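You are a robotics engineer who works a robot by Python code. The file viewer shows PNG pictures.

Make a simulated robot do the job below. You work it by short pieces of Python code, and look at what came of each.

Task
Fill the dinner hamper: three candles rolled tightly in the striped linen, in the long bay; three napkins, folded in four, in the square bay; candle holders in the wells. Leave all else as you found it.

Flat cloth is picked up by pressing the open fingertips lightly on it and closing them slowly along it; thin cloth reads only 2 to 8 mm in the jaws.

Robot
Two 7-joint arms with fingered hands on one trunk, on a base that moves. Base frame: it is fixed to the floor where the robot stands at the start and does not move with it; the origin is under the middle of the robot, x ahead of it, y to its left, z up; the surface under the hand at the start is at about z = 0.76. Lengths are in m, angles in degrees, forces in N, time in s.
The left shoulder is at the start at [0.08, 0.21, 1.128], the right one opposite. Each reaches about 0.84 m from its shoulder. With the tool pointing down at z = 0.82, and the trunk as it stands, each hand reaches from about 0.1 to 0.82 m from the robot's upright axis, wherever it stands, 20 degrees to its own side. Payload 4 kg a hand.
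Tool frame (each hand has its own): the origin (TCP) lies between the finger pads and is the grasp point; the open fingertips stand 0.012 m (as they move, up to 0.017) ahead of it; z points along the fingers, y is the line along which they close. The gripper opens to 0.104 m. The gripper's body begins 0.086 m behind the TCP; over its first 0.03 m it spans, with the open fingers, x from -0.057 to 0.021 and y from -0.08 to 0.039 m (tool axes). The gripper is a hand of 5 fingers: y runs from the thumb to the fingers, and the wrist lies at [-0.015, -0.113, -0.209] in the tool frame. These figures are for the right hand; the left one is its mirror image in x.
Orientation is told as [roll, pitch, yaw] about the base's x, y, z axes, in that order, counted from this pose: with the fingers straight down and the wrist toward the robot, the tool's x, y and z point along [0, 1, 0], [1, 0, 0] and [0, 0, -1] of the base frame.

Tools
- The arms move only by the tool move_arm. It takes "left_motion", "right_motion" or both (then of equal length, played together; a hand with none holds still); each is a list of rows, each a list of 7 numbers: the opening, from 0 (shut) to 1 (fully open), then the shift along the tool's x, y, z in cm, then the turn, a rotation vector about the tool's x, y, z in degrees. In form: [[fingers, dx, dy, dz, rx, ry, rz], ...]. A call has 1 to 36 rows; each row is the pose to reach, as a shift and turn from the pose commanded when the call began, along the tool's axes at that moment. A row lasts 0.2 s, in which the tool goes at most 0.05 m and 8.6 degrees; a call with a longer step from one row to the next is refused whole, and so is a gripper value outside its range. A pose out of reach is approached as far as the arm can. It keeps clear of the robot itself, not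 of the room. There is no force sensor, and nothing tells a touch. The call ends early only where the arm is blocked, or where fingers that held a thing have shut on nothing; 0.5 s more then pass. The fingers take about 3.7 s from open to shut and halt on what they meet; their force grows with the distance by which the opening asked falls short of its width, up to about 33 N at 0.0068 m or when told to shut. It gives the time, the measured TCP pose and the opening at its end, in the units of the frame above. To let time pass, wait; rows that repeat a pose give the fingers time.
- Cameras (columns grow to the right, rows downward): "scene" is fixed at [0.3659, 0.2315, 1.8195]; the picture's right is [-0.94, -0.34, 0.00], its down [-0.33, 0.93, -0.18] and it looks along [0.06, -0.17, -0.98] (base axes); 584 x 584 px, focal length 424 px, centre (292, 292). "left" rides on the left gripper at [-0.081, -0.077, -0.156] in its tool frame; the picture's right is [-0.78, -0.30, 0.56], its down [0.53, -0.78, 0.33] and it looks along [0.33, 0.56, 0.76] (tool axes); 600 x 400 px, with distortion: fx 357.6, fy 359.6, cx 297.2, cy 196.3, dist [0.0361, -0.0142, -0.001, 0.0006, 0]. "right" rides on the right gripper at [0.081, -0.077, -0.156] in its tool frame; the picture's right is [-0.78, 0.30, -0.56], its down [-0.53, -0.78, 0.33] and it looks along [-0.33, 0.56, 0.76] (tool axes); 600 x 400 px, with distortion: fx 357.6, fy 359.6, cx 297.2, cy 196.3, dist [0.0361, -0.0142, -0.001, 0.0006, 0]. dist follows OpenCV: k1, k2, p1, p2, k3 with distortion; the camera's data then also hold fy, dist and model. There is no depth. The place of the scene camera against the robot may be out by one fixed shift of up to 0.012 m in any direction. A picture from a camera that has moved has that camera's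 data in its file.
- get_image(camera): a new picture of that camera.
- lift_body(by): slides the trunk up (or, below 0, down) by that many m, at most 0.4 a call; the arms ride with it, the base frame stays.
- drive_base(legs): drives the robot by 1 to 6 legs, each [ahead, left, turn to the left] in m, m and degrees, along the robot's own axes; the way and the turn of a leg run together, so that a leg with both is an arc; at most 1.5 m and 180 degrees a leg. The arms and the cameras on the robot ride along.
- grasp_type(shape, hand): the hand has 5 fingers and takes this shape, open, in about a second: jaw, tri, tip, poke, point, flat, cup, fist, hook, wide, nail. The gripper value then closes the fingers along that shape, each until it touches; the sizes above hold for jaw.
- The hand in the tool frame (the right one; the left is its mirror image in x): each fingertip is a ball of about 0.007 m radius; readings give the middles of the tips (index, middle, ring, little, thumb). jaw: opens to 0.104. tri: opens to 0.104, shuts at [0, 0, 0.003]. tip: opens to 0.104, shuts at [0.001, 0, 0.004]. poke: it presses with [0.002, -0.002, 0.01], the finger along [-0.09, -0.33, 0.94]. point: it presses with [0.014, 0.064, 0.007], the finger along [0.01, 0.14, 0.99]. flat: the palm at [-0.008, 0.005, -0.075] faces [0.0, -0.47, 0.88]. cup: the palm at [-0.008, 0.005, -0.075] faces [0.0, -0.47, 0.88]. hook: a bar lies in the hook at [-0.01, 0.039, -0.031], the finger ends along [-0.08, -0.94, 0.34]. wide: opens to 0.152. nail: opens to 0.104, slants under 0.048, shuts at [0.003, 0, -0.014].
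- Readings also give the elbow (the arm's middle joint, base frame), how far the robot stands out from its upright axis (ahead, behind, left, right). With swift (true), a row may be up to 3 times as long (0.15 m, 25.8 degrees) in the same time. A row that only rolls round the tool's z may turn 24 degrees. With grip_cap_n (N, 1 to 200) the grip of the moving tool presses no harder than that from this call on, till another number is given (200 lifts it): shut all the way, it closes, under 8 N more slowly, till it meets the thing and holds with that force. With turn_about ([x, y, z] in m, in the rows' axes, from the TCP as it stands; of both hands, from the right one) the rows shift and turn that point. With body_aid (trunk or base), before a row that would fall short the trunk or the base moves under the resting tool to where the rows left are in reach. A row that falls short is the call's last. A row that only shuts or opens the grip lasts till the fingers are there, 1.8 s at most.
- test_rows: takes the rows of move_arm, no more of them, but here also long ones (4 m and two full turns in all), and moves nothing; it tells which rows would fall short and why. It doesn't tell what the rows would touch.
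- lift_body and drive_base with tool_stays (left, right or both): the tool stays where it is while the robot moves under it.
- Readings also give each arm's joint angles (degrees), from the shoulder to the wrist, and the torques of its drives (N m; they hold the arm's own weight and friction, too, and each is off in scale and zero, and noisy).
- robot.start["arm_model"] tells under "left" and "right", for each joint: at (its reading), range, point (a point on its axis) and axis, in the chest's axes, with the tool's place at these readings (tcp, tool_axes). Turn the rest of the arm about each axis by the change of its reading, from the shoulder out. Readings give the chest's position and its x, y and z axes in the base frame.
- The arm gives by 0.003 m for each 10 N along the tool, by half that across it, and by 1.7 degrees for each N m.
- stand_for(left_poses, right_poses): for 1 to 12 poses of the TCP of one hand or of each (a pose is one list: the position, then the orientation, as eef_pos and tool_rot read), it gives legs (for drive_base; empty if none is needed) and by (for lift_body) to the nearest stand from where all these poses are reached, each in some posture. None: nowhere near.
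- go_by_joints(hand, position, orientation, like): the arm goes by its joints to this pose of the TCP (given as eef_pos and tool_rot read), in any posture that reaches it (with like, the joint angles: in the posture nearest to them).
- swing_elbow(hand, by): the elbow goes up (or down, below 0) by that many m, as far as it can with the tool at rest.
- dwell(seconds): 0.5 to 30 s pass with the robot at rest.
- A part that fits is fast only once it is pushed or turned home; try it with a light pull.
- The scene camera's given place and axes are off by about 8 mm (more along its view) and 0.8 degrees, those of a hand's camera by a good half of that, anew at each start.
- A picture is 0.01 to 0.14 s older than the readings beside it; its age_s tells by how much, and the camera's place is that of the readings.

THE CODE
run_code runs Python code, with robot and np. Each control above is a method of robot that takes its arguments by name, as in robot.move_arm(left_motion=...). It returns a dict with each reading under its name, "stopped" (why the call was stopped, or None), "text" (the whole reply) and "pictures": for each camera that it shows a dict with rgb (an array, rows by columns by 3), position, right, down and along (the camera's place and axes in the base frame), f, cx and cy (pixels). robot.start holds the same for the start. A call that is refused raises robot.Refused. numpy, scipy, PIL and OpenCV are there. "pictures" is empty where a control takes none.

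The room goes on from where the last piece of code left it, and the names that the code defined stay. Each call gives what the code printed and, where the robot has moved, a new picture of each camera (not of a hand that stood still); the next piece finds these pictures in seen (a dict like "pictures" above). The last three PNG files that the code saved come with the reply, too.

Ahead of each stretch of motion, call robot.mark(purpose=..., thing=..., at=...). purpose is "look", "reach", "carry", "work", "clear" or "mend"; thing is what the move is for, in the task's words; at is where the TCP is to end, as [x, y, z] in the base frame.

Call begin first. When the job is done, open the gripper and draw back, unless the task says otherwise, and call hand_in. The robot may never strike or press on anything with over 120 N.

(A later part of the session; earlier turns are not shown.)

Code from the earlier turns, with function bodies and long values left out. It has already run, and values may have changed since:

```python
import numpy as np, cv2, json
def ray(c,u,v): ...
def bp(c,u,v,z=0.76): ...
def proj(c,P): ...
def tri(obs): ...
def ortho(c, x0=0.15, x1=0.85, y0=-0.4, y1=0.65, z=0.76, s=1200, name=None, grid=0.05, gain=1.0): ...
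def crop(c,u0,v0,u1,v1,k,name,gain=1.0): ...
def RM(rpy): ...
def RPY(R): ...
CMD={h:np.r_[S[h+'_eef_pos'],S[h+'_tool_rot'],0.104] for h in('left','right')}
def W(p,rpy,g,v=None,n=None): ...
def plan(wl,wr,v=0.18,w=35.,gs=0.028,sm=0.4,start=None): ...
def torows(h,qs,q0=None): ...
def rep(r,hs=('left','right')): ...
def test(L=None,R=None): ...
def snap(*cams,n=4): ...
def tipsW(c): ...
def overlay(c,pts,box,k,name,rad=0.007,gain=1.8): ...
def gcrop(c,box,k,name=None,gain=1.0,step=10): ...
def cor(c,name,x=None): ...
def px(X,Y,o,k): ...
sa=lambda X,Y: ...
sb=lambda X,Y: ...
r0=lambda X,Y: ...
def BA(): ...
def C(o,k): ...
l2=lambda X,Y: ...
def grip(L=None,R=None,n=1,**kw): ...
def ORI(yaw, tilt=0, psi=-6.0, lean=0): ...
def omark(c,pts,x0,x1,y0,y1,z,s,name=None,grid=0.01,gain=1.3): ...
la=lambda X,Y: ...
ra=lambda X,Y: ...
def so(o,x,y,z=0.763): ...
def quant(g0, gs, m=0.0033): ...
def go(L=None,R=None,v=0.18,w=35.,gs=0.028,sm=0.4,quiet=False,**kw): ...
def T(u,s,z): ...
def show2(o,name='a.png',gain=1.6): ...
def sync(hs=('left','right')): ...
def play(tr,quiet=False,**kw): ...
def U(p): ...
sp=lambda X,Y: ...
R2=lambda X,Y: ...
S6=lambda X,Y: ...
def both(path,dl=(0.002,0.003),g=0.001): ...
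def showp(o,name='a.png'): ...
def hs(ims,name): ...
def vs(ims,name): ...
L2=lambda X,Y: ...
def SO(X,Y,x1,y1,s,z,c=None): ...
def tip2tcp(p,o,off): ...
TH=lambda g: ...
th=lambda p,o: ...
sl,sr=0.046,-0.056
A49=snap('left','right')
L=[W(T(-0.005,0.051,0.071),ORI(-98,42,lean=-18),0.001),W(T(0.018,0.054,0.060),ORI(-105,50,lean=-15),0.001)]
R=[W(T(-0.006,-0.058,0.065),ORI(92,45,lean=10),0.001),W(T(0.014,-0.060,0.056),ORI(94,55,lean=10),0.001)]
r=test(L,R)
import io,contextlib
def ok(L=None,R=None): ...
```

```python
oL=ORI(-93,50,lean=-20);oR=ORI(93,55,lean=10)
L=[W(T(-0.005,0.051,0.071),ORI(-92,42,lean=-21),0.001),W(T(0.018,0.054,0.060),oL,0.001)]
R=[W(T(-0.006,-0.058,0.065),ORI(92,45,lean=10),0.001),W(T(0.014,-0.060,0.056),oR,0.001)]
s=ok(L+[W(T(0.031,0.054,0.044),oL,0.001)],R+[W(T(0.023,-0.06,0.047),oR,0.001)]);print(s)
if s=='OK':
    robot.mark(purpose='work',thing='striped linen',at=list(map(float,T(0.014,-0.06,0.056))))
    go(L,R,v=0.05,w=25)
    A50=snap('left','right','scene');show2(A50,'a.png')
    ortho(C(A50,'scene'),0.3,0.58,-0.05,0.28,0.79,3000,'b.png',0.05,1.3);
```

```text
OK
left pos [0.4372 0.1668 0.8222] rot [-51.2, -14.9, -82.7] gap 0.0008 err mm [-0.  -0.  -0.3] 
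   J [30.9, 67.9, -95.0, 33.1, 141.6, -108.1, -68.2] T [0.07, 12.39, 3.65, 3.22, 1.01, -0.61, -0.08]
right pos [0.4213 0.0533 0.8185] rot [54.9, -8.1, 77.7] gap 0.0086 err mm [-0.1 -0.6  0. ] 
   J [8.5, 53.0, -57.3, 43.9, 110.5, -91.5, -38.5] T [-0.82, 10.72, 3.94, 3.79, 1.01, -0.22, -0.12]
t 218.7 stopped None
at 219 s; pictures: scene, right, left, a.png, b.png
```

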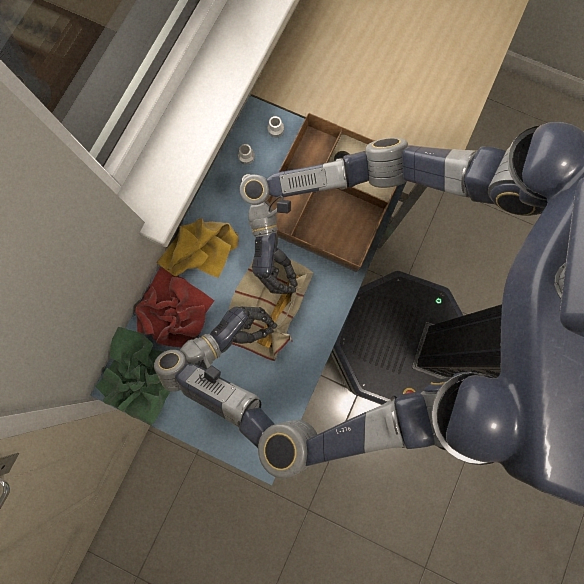

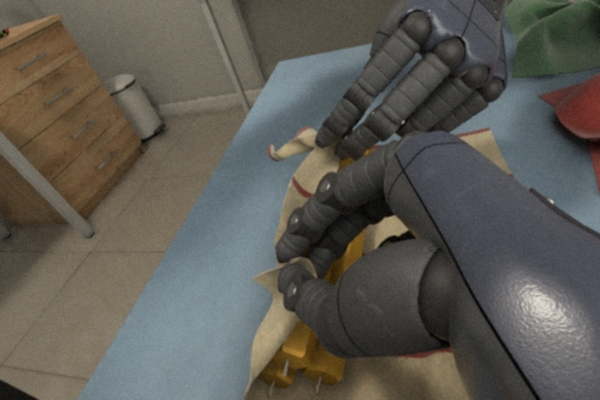

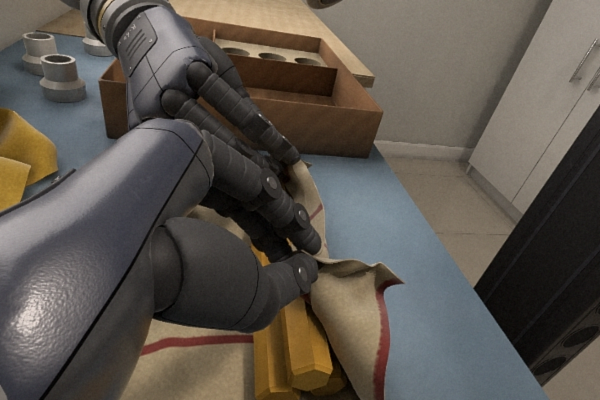

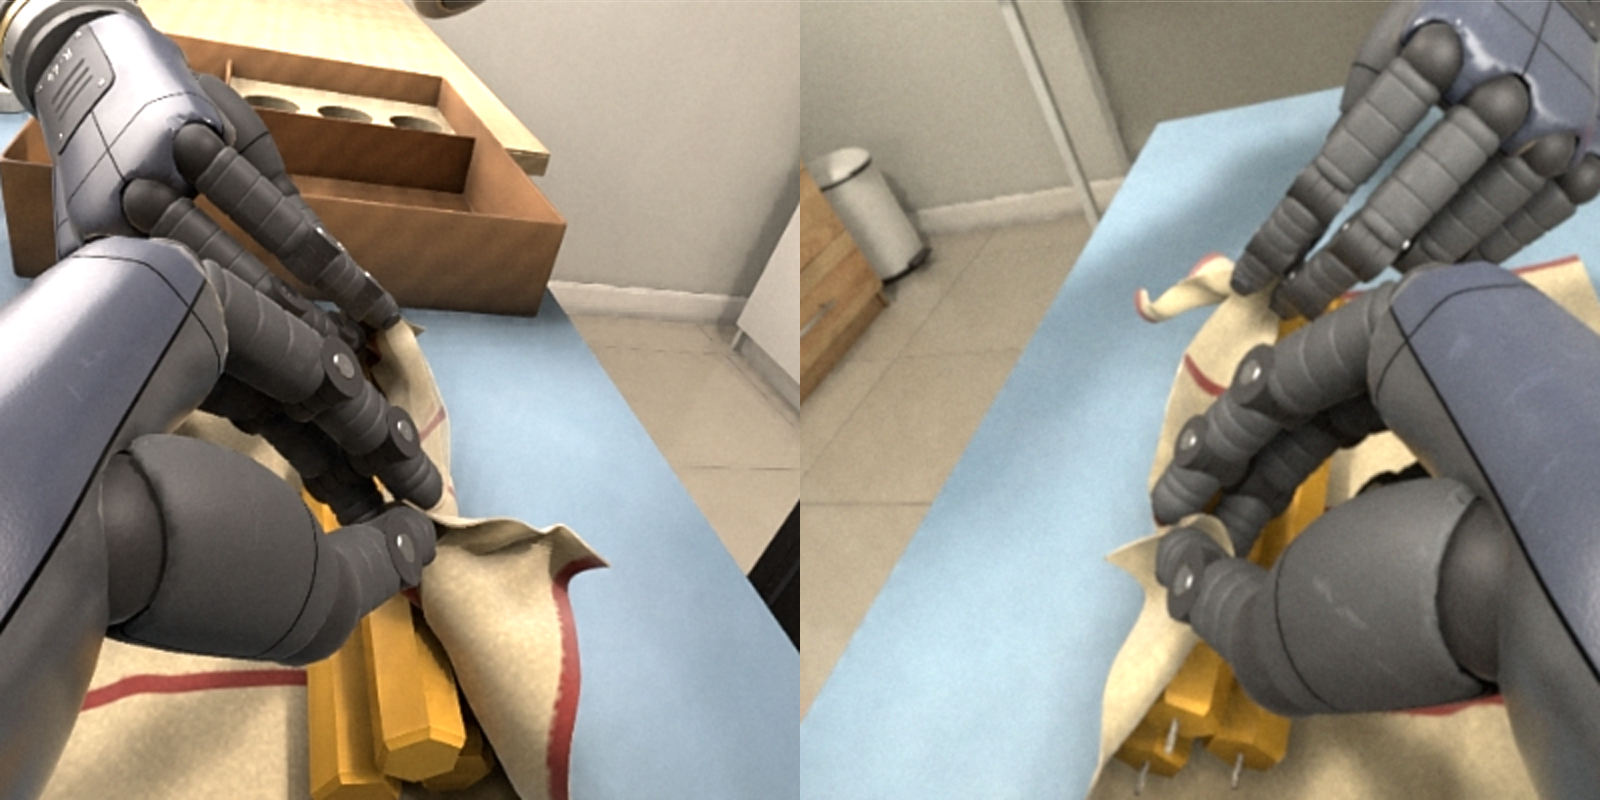

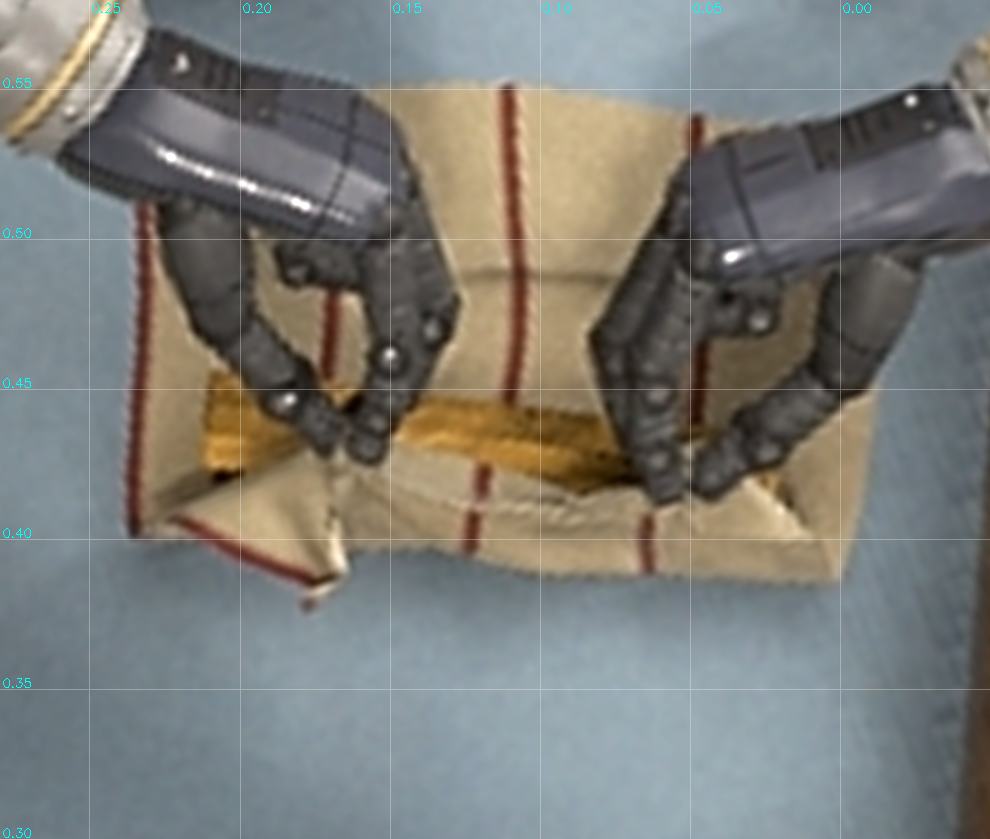

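```python
oL=ORI(-92,48,lean=-19)
L=[W(T(0.030,0.056,0.049),oL,0.001),W(T(0.035,0.057,0.039),oL,0.001)]
R=[W(T(0.023,-0.061,0.051),oR,0.001),W(T(0.028,-0.062,0.044),oR,0.001)]
s=ok(L,R);print(s)
if s=='OK':
    robot.mark(purpose='work',thing='striped linen',at=list(map(float,T(0.028,-0.062,0.044))))
    go(L,R,v=0.035,w=25)
    A51=snap('left','right','scene');show2(A51,'a.png')
    ortho(C(A51,'scene'),0.3,0.58,-0.05,0.28,0.79,3000,'b.png',0.05,1.3);
```

```text
OK
left pos [0.4549 0.1677 0.8016] rot [-49.4, -14.2, -83.1] gap 0.0008 err mm [ 0.4 -0.3  0.1] 
   J [24.1, 67.1, -94.0, 21.1, 140.1, -110.6, -74.1] T [0.19, 12.69, 2.5, 2.73, 0.88, -0.57, -0.07]
right pos [0.4356 0.0498 0.8061] rot [54.8, -8.1, 77.7] gap 0.0073 err mm [ 0.5 -0.6 -0.4] 
   J [5.4, 54.9, -56.2, 35.9, 111.0, -92.9, -43.2] T [-0.65, 10.77, 3.2, 3.33, 0.94, -0.23, -0.1]
t 221.2 stopped None
at 221 s; pictures: scene, right, left, a.png, b.png
```

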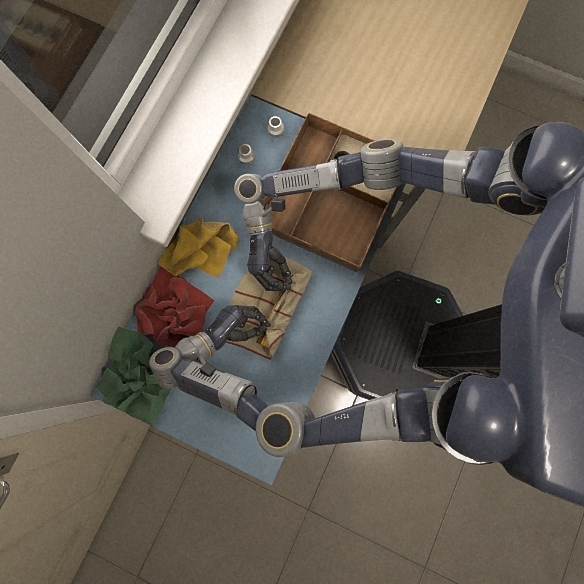

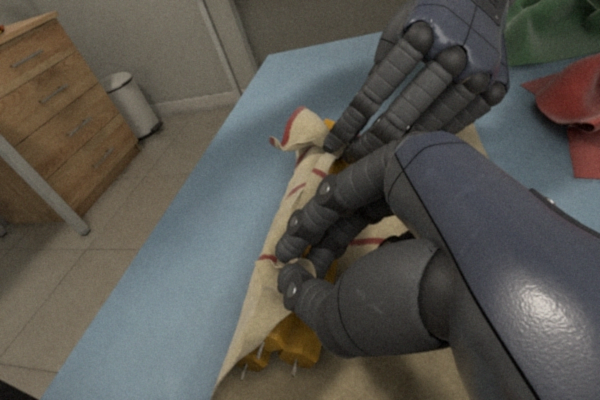

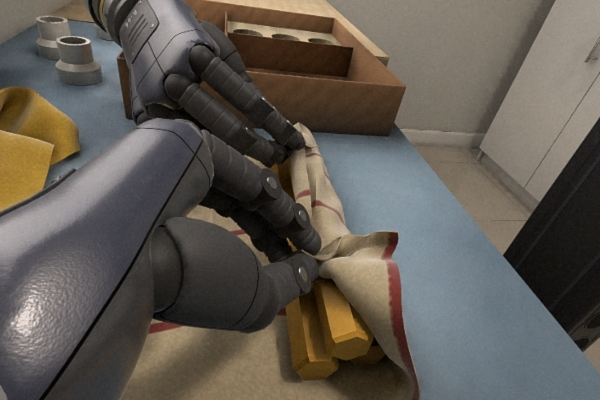

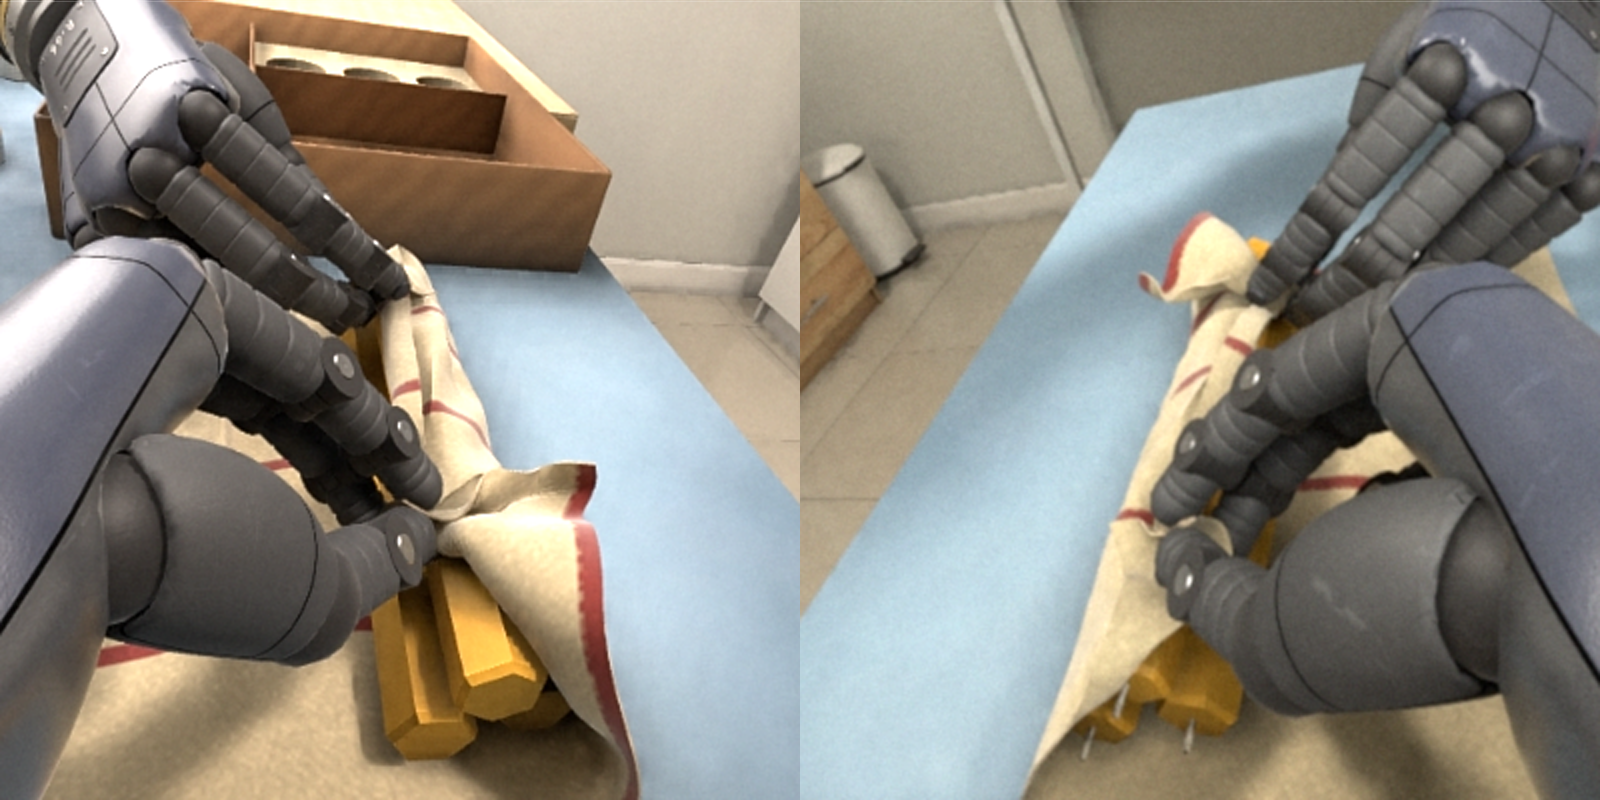

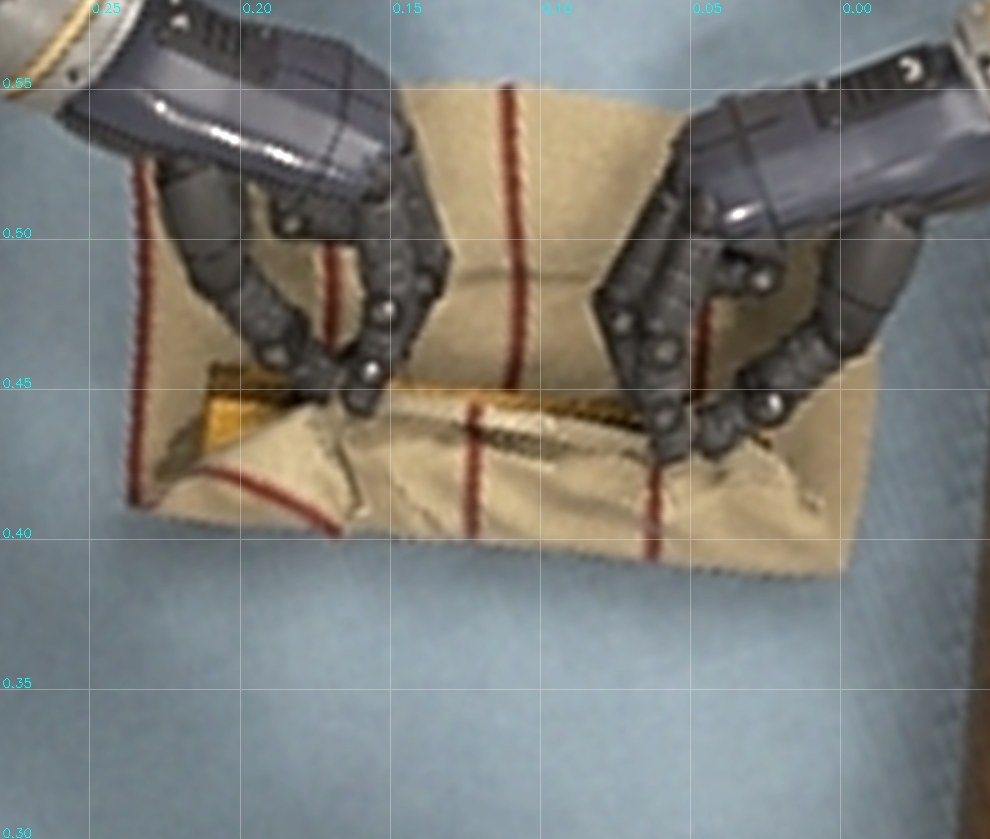

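```python
robot.mark(purpose='clear',thing='striped linen',at=list(map(float,T(0.045,0.075,0.062))))
p=CMD['left'][:3].copy()
L=[W(p+T(0.001,0.004,0.001)-T(0,0,0),oL,0.018,n=3),W(T(0.047,0.070,0.050),ORI(-92,38,lean=-17),0.022),W(T(0.045,0.080,0.075),ORI(-90,22,lean=-15),0.03)]
print(ok(L))
go(L,None,v=0.06,w=30,sm=0.2)
A52=snap('left','right','scene');show2(A52,'a.png')
ortho(C(A52,'scene'),0.3,0.58,-0.05,0.28,0.79,3000,'b.png',0.05,1.3);
```

```text
OK
left pos [0.4661 0.1896 0.8377] rot [-22.8, -13.8, -90.4] gap 0.0304 err mm [-0.7 -0.3  0.2] 
   J [43.8, 76.2, -95.7, 54.8, 135.6, -90.7, -78.8] T [-0.69, 11.3, 5.09, 2.81, 1.16, -0.29, -0.13]
t 223.8 stopped None
at 224 s; pictures: scene, left, a.png, b.png
```

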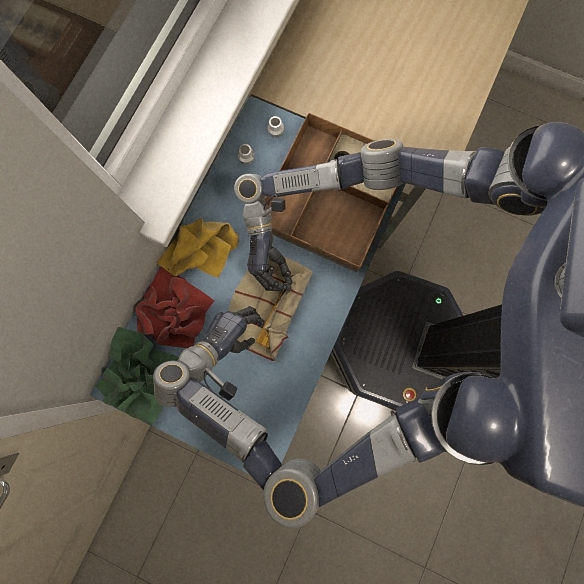

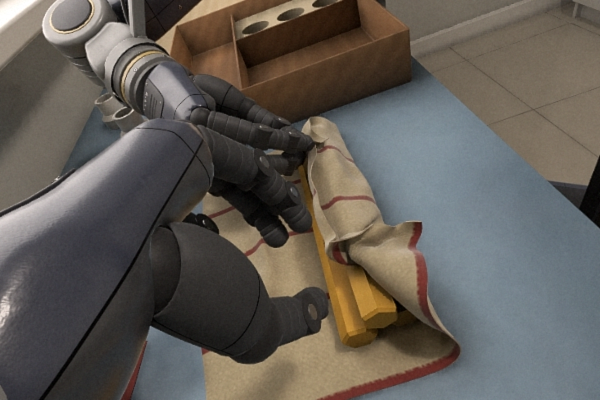

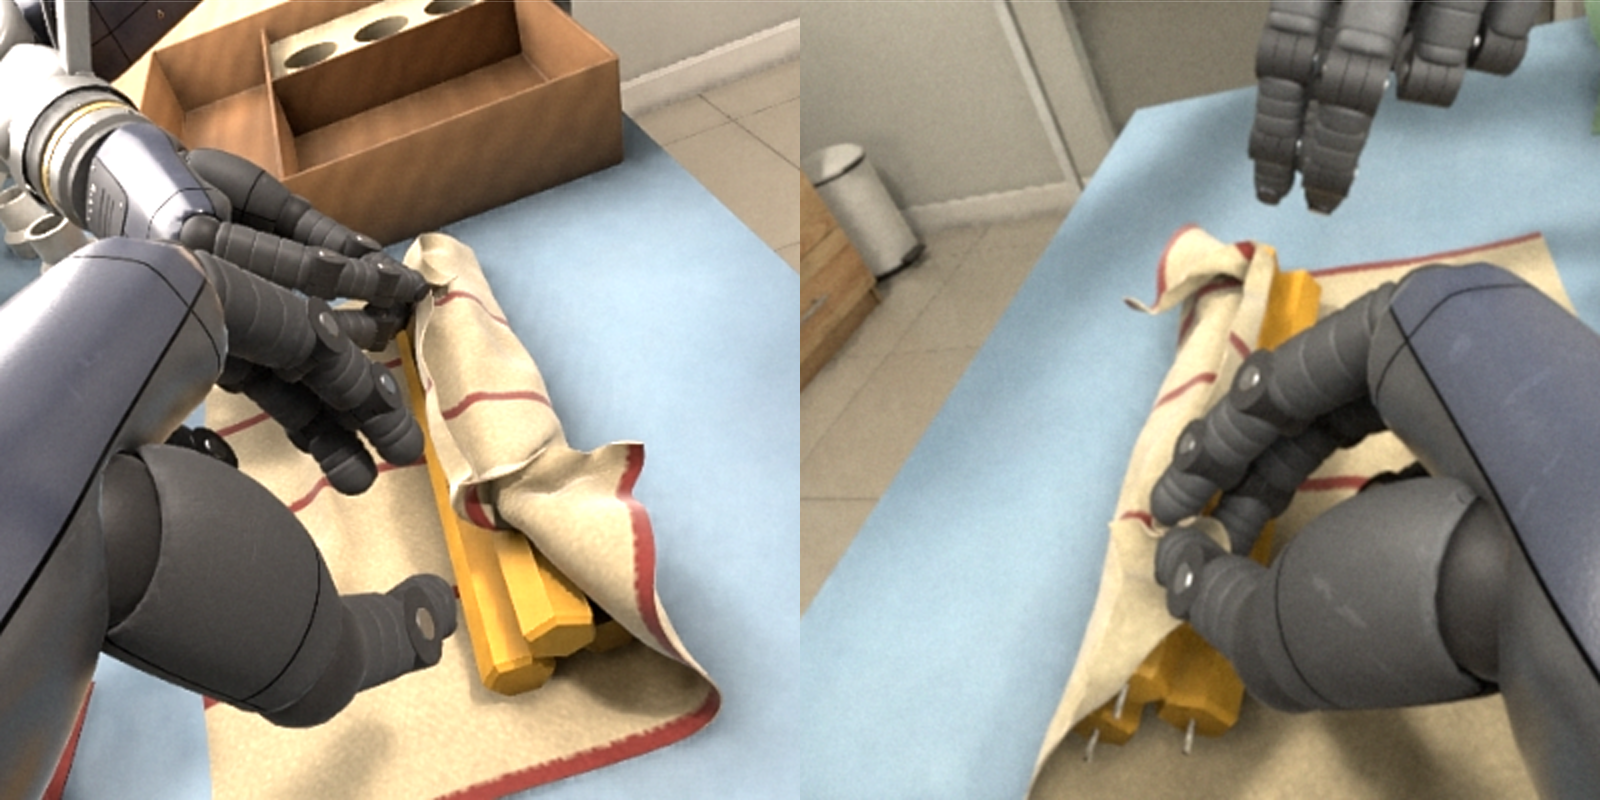

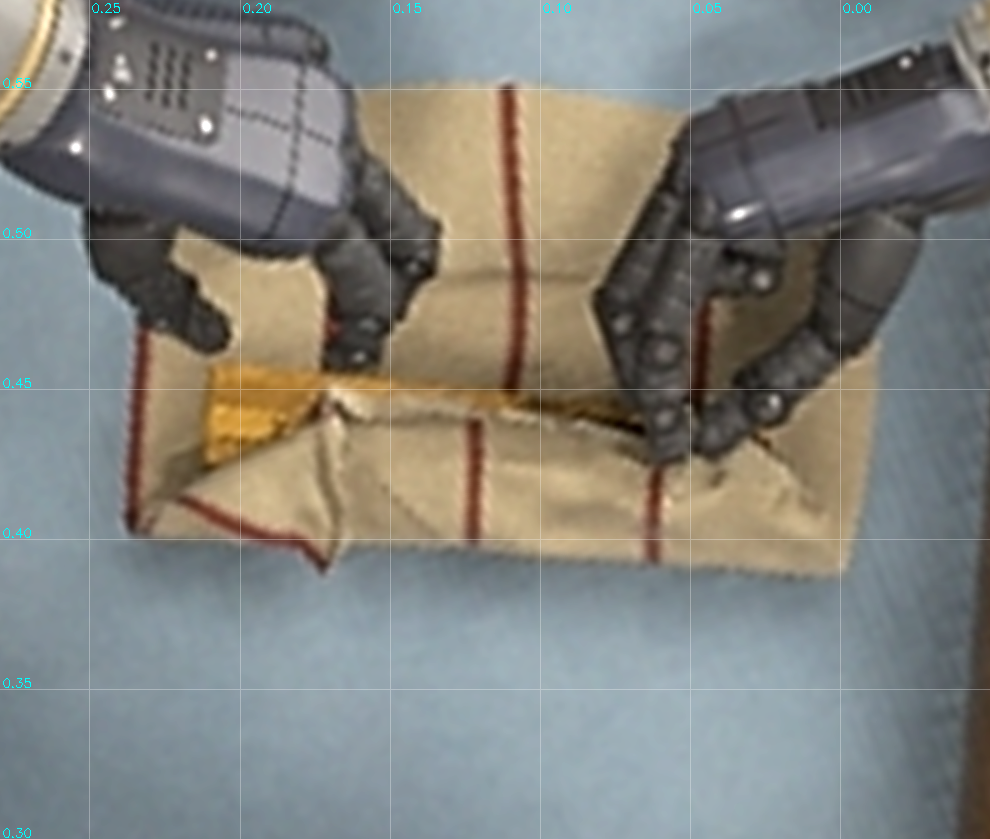

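```python
cl=C(A52,'left');cr=C(A52,'right');cs=C(A52,'scene')
hs([gcrop(A52['left'],(320,190,470,370),5,None,1.5,10),gcrop(A52['right'],(245,95,365,185),7,None,1.7,10)],'a.png')
for nm,a,b in [('corner',(421.5,221.5),(262.5,149)),('kink',(414,249),(279,152)),('A',(340,258),(322,122))]:
    P,e=tri([(cl,*a),(cr,*b)]);print(nm,P,U(P),e,proj(cs,P))
print(U(tri([(cl,*(421.5,221.5)),(cs,*proj(cs,[0.389,0.172,0.79]))])[0]))
```

```text
corner [0.3878 0.1729 0.8046] [-0.0318  0.0549  0.0421] [6.174450643910718e-06, 6.174450643787348e-06] [288.3669 337.0495]
kink [0.3975 0.1816 0.7937] [-0.0231  0.0646  0.0312] [0.0006612580935997481, 0.0006612580935996583] [283.3512 339.3443]
A [0.4409 0.1818 0.8143] [0.0201 0.0693 0.0518] [0.002497425721887084, 0.002497425721887101] [266.0433 332.6197]
[-0.0313  0.0551  0.0426]
at 224 s; pictures: a.png
```

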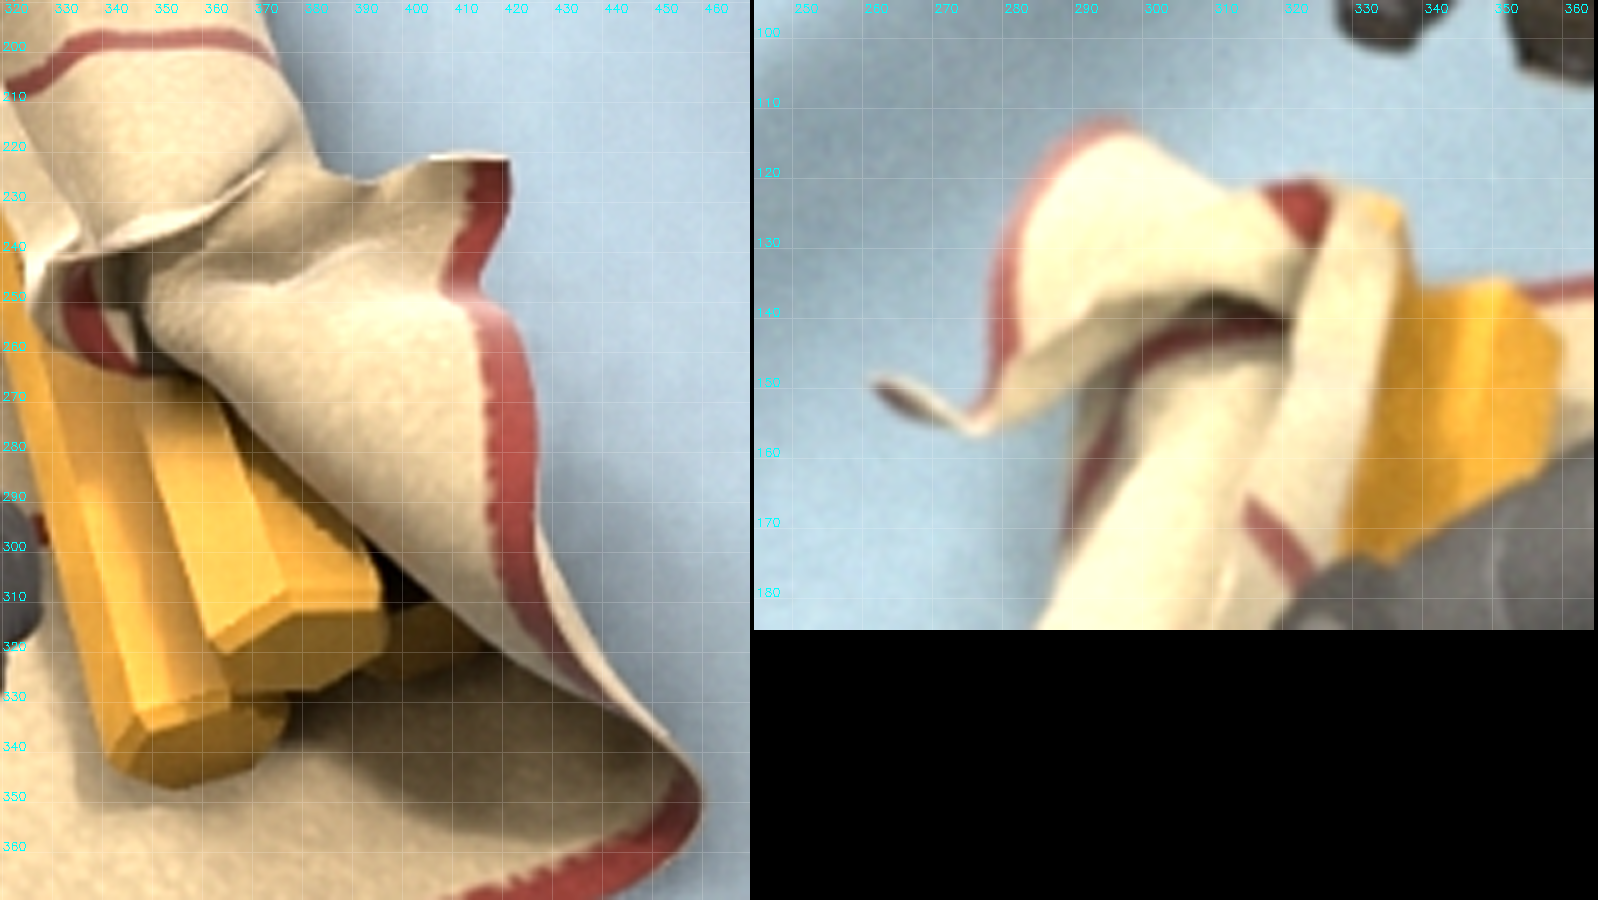

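```python
oc=ORI(-90,-20,lean=5);g=0.019
tp=lambda P,g: tip2tcp(P,oc,np.array([0,-(g/2+0.007),0.002]))
Pth=T(-0.025,0.0715,0.0365)
L=[W(T(0.0,0.062,0.075),ORI(-90,-5,lean=-3),0.024),W(tp(Pth+[-0.004,0,0.020],g),oc,g),W(tp(Pth,g),oc,g,v=0.04)]
print(ok(L))
robot.mark(purpose='mend',thing='striped linen',at=list(map(float,tp(Pth,g))))
go(L,None,v=0.10,w=40)
A53=snap('left','right');show2(A53,'a.png');print([U(p) for p in tipsW(A53['left'])[[0,1,4]]])
```

```text
OK
left pos [0.3942 0.1716 0.7991] rot [19.8, 4.6, -94.4] gap 0.0182 err mm [-0.2 -0.6 -0.4] 
   J [71.1, 80.8, -111.9, 114.0, 91.1, -40.5, -65.5] T [-0.53, 6.76, 5.31, 3.99, 0.29, 0.75, 0.0]
t 226.4 stopped None
[array([-0.0317,  0.0382,  0.0286]), array([-0.0149,  0.037 ,  0.0347]), array([-0.0252,  0.0716,  0.0354])]
at 226 s; pictures: scene, left, a.png
```

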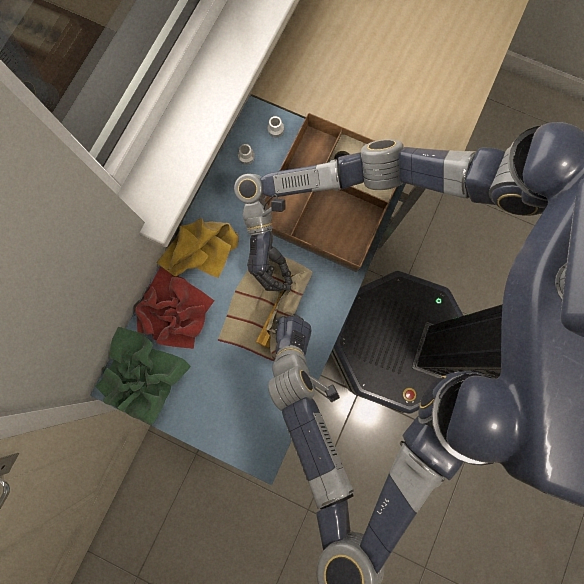

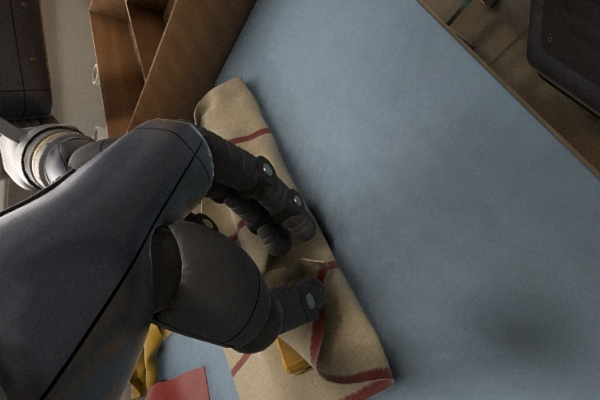

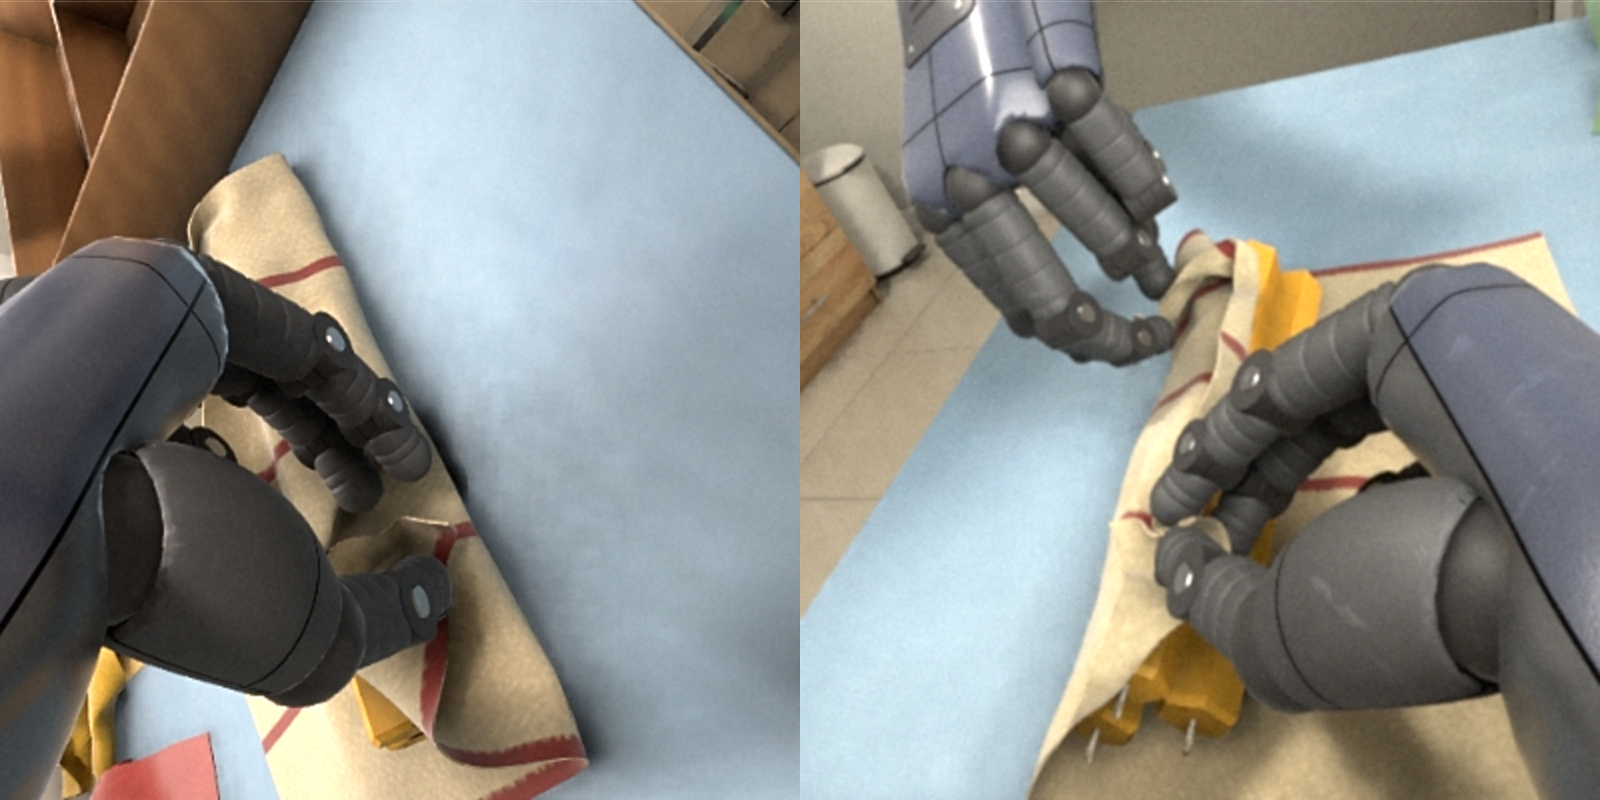

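```python
p=CMD['left'][:3].copy();Ry=RM(oc)[:,1]
robot.mark(purpose='work',thing='striped linen',at=list(map(float,T(-0.010,0.082,0.064))))
go([W(p-Ry*0.007,oc,0.001,n=4)],None,sm=0.0001,grip_cap_n=10)
go([W(T(-0.022,0.070,0.052),ORI(-90,-12,lean=2),0.001),W(T(-0.006,0.083,0.065),ORI(-90,5,lean=-5),0.001)],None,v=0.05,w=30)
A54=snap('left','right');show2(A54,'a.png')
```

```text
left pos [0.3942 0.1785 0.8005] rot [19.8, 4.6, -94.4] gap 0.0 err mm [-0.7 -0.7  0.4] 
   J [72.4, 80.9, -111.5, 113.8, 92.6, -41.3, -67.7] T [-0.6, 6.61, 5.01, 3.99, 0.31, 0.66, 0.02]
t 227.9 stopped None
left pos [0.4159 0.1974 0.828 ] rot [-5.0, -4.9, -95.6] gap 0.0 err mm [-0.5 -0.8  0.5] 
   J [61.0, 80.3, -100.4, 87.0, 123.5, -71.0, -77.9] T [-0.1, 8.65, 6.3, 3.04, 0.92, 0.02, -0.15]
t 229.8 stopped None
at 230 s; pictures: scene, left, a.png
```

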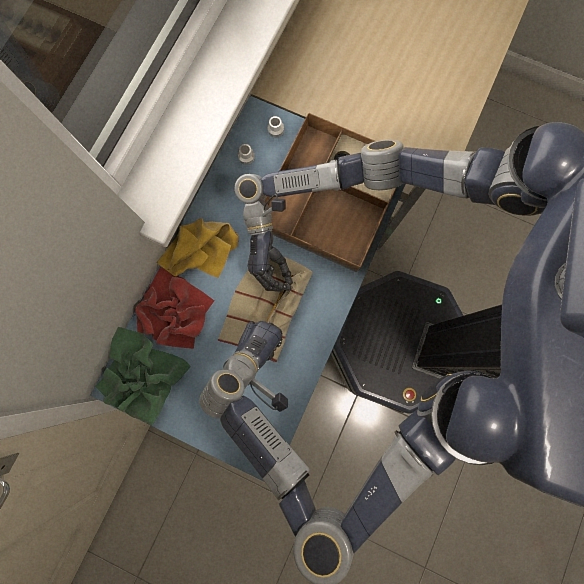

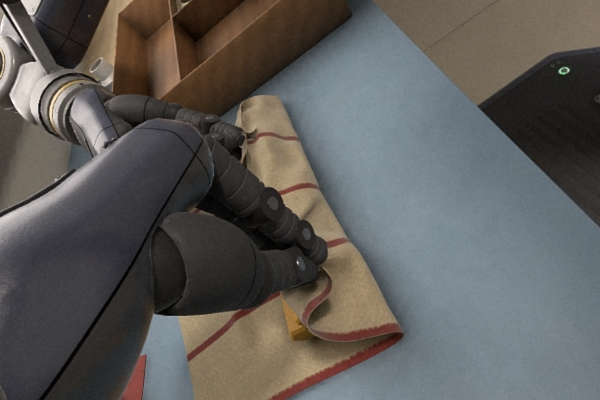

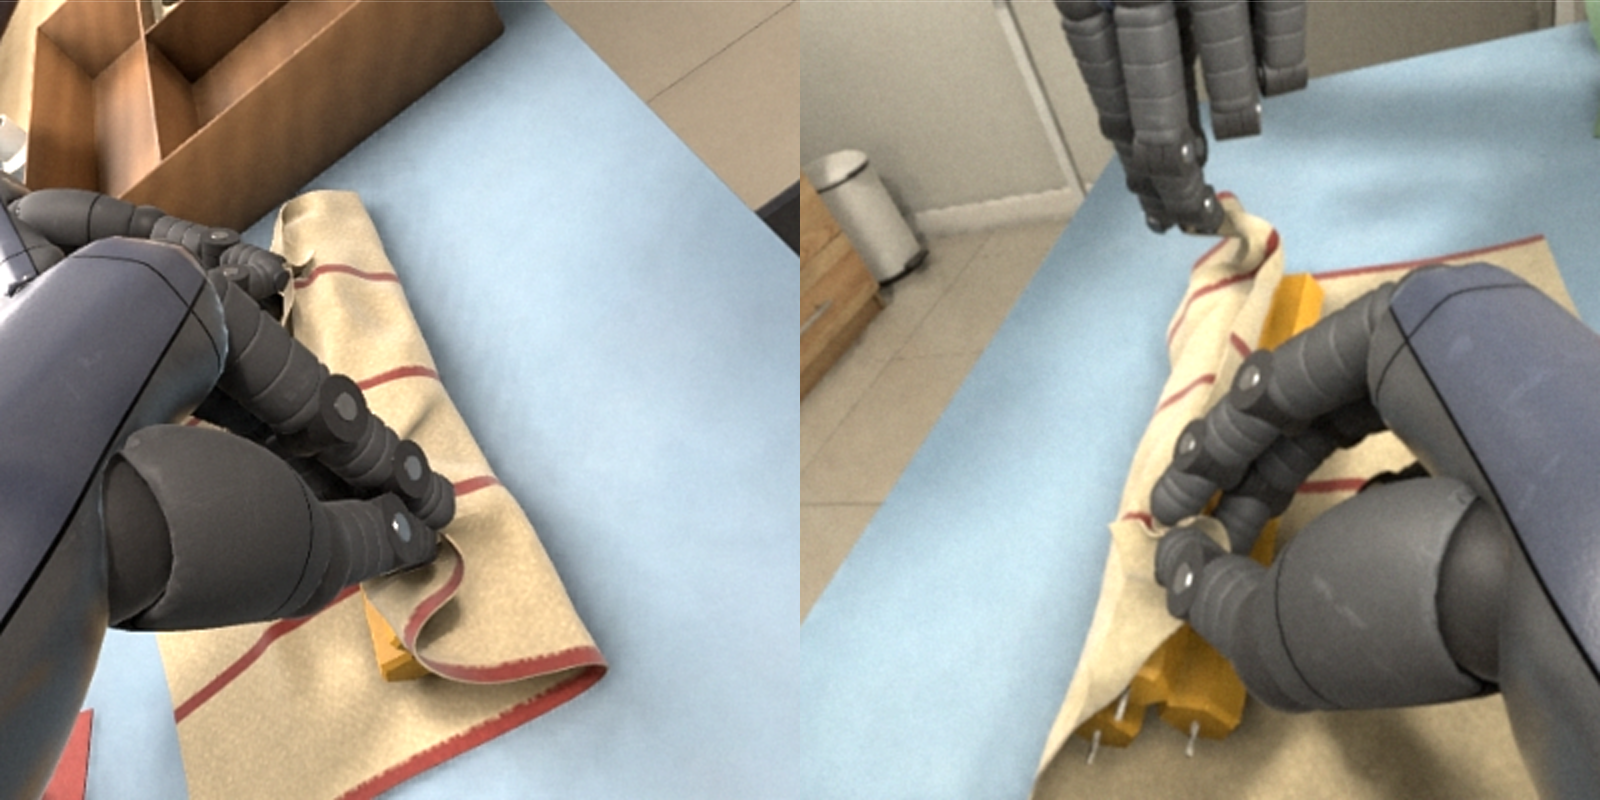

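```python
L=[W(T(0.022,0.100,0.064),ORI(-90,22,lean=-10),0.001),W(T(0.040,0.110,0.045),ORI(-90,34,lean=-12),0.001),W(T(0.044,0.112,0.030),ORI(-90,36,lean=-12),0.001)]
s=ok(L);print(s)
if s=='OK':
    robot.mark(purpose='work',thing='striped linen',at=list(map(float,T(0.044,0.112,0.030))))
    go(L,None,v=0.055,w=30)
    A55=snap('left','right','scene');show2(A55,'a.png')
    ortho(C(A55,'scene'),0.3,0.58,-0.05,0.28,0.79,3000,'b.png',0.05,1.3);
```

```text
OK
left pos [0.4692 0.2212 0.7923] rot [-36.6, -9.5, -88.8] gap 0.0 err mm [ 0.  -0.6 -0.2] 
   J [30.1, 71.9, -99.0, 26.3, 135.6, -105.8, -83.3] T [-0.28, 12.79, 2.46, 1.8, 0.79, -0.62, -0.08]
t 232.0 stopped None
at 232 s; pictures: scene, left, a.png, b.png
```

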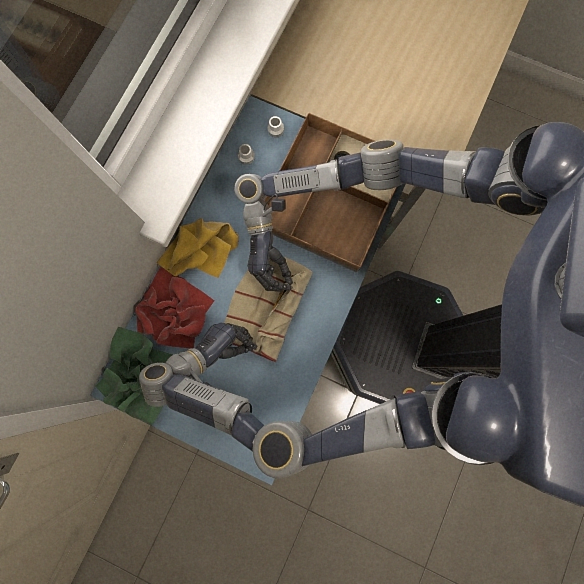

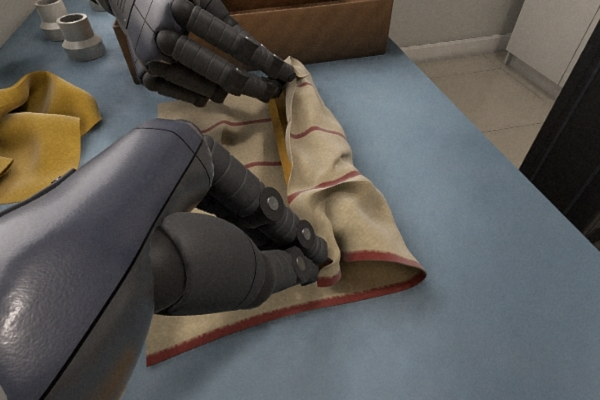

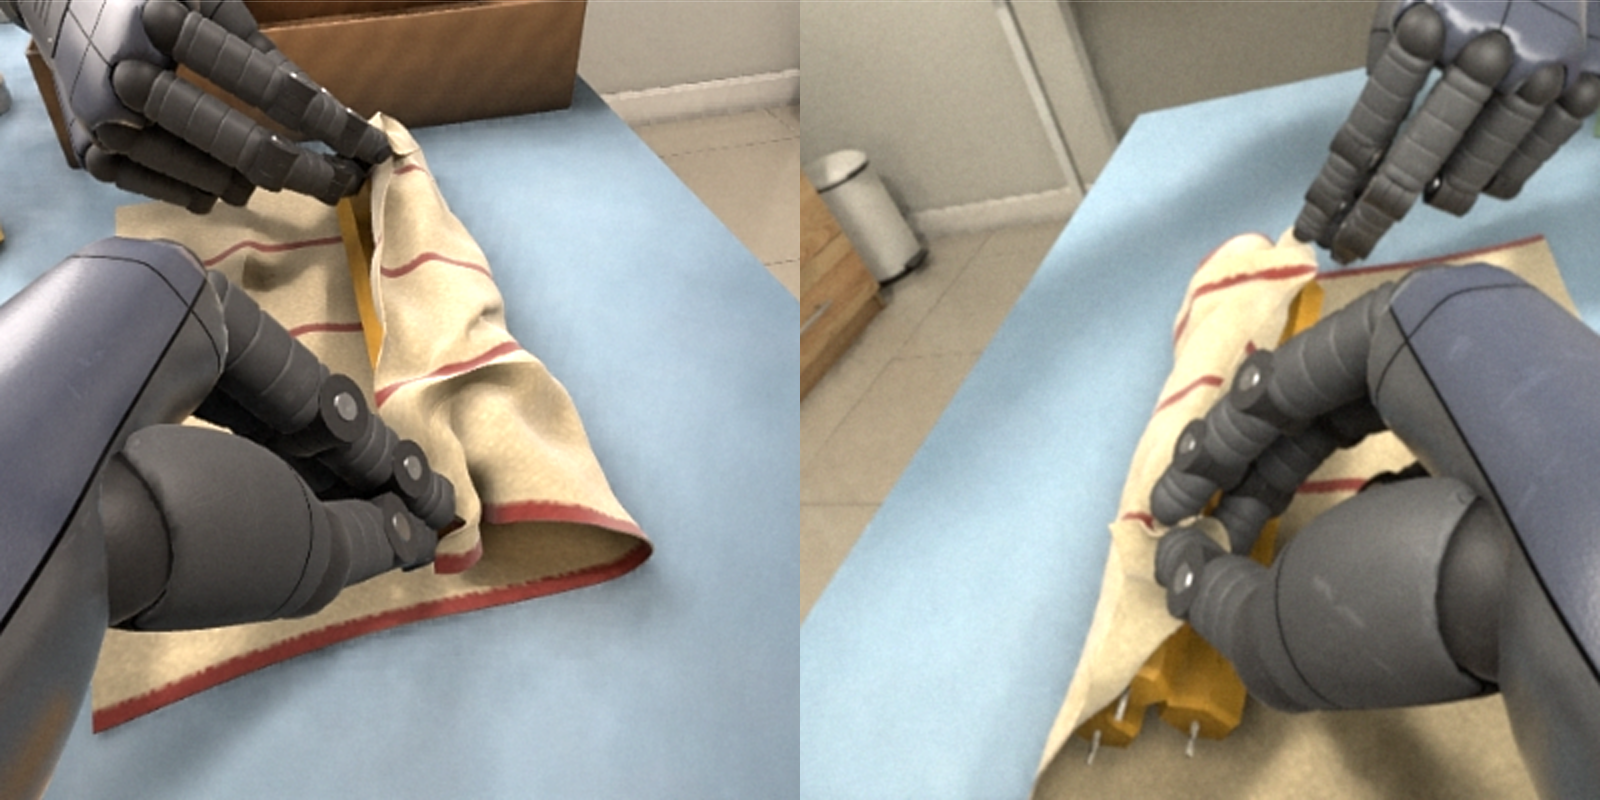

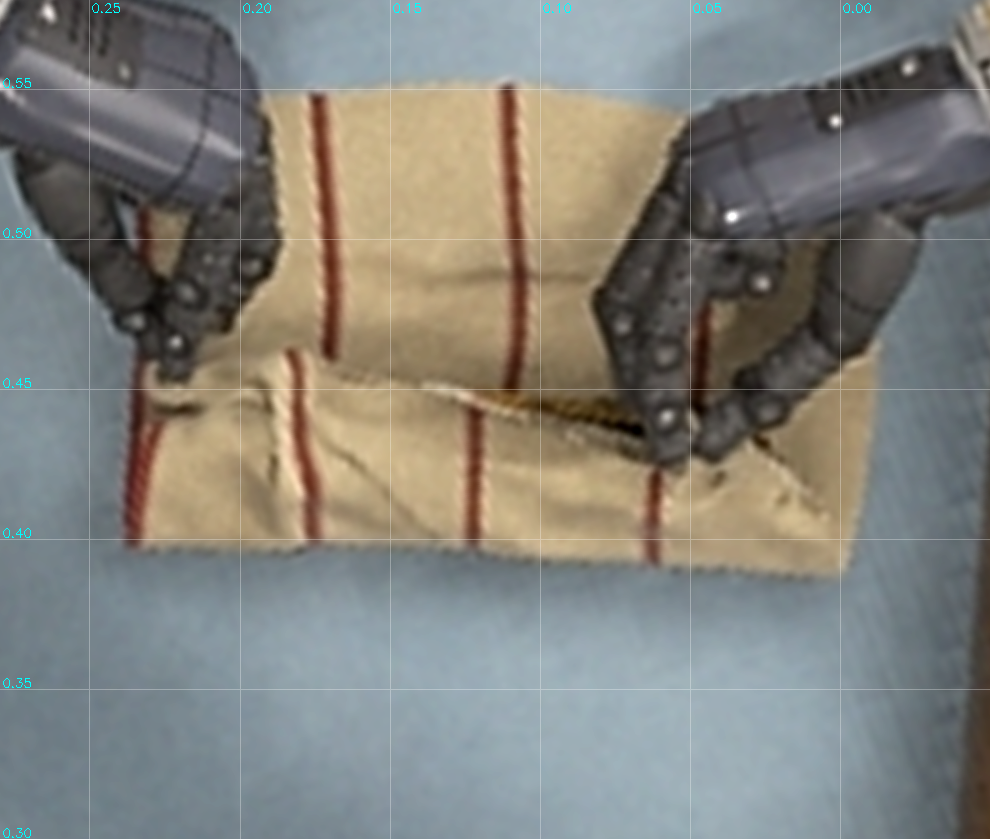

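```python
oL=ORI(-90,33,lean=-12)
robot.mark(purpose='work',thing='striped linen',at=list(map(float,T(0.055,0.112,0.017))))
L=[W(T(0.055,0.112,0.018),oL,0.001)];print(ok(L))
go(L,None,v=0.04)
robot.mark(purpose='clear',thing='striped linen',at=list(map(float,T(0.075,-0.07,0.06))))
L=[W(T(0.056,0.112,0.019),oL,0.015,n=3),W(T(0.068,0.108,0.032),ORI(-90,24,lean=-10),0.022),W(T(0.085,0.095,0.055),ORI(-90,8,lean=-5),0.036)]
R=[W(T(0.029,-0.064,0.044),oR,0.022,n=3),W(T(0.046,-0.066,0.046),ORI(92,42,lean=9),0.028),W(T(0.075,-0.072,0.060),ORI(90,15,lean=5),0.036)]
s=ok(L,R);print(s)
if s=='OK':
    go(L,R,v=0.07,w=35,sm=0.2)
    A56=snap('left','right','scene');show2(A56,'a.png')
    ortho(C(A56,'scene'),0.3,0.58,-0.05,0.28,0.79,3000,'b.png',0.05,1.3);
```

```text
OK
left pos [0.4804 0.2199 0.78  ] rot [-33.8, -10.1, -89.3] gap 0.0 err mm [ 0.3 -0.7 -0.5] 
   J [27.5, 70.9, -98.2, 21.7, 134.8, -105.3, -87.4] T [-0.16, 14.04, 2.73, 2.19, 0.85, -0.54, -0.05]
t 233.5 stopped None
OK
left pos [0.5077 0.1996 0.8175] rot [-8.0, -4.9, -95.3] gap 0.0335 err mm [-0.5 -1.   0. ] 
   J [42.5, 80.9, -100.0, 57.6, 130.9, -79.2, -86.3] T [-0.19, 12.37, 5.72, 2.0, 0.91, -0.12, -0.08]
right pos [0.481  0.0357 0.8232] rot [15.0, -5.0, 82.6] gap 0.0359 err mm [0.2 0.1 0.7] 
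   J [18.2, 58.3, -65.6, 67.9, 89.9, -74.9, -40.8] T [-0.45, 9.97, 4.7, 2.58, 0.65, 0.38, -0.08]
t 237.1 stopped None
at 237 s; pictures: scene, right, left, a.png, b.png
```

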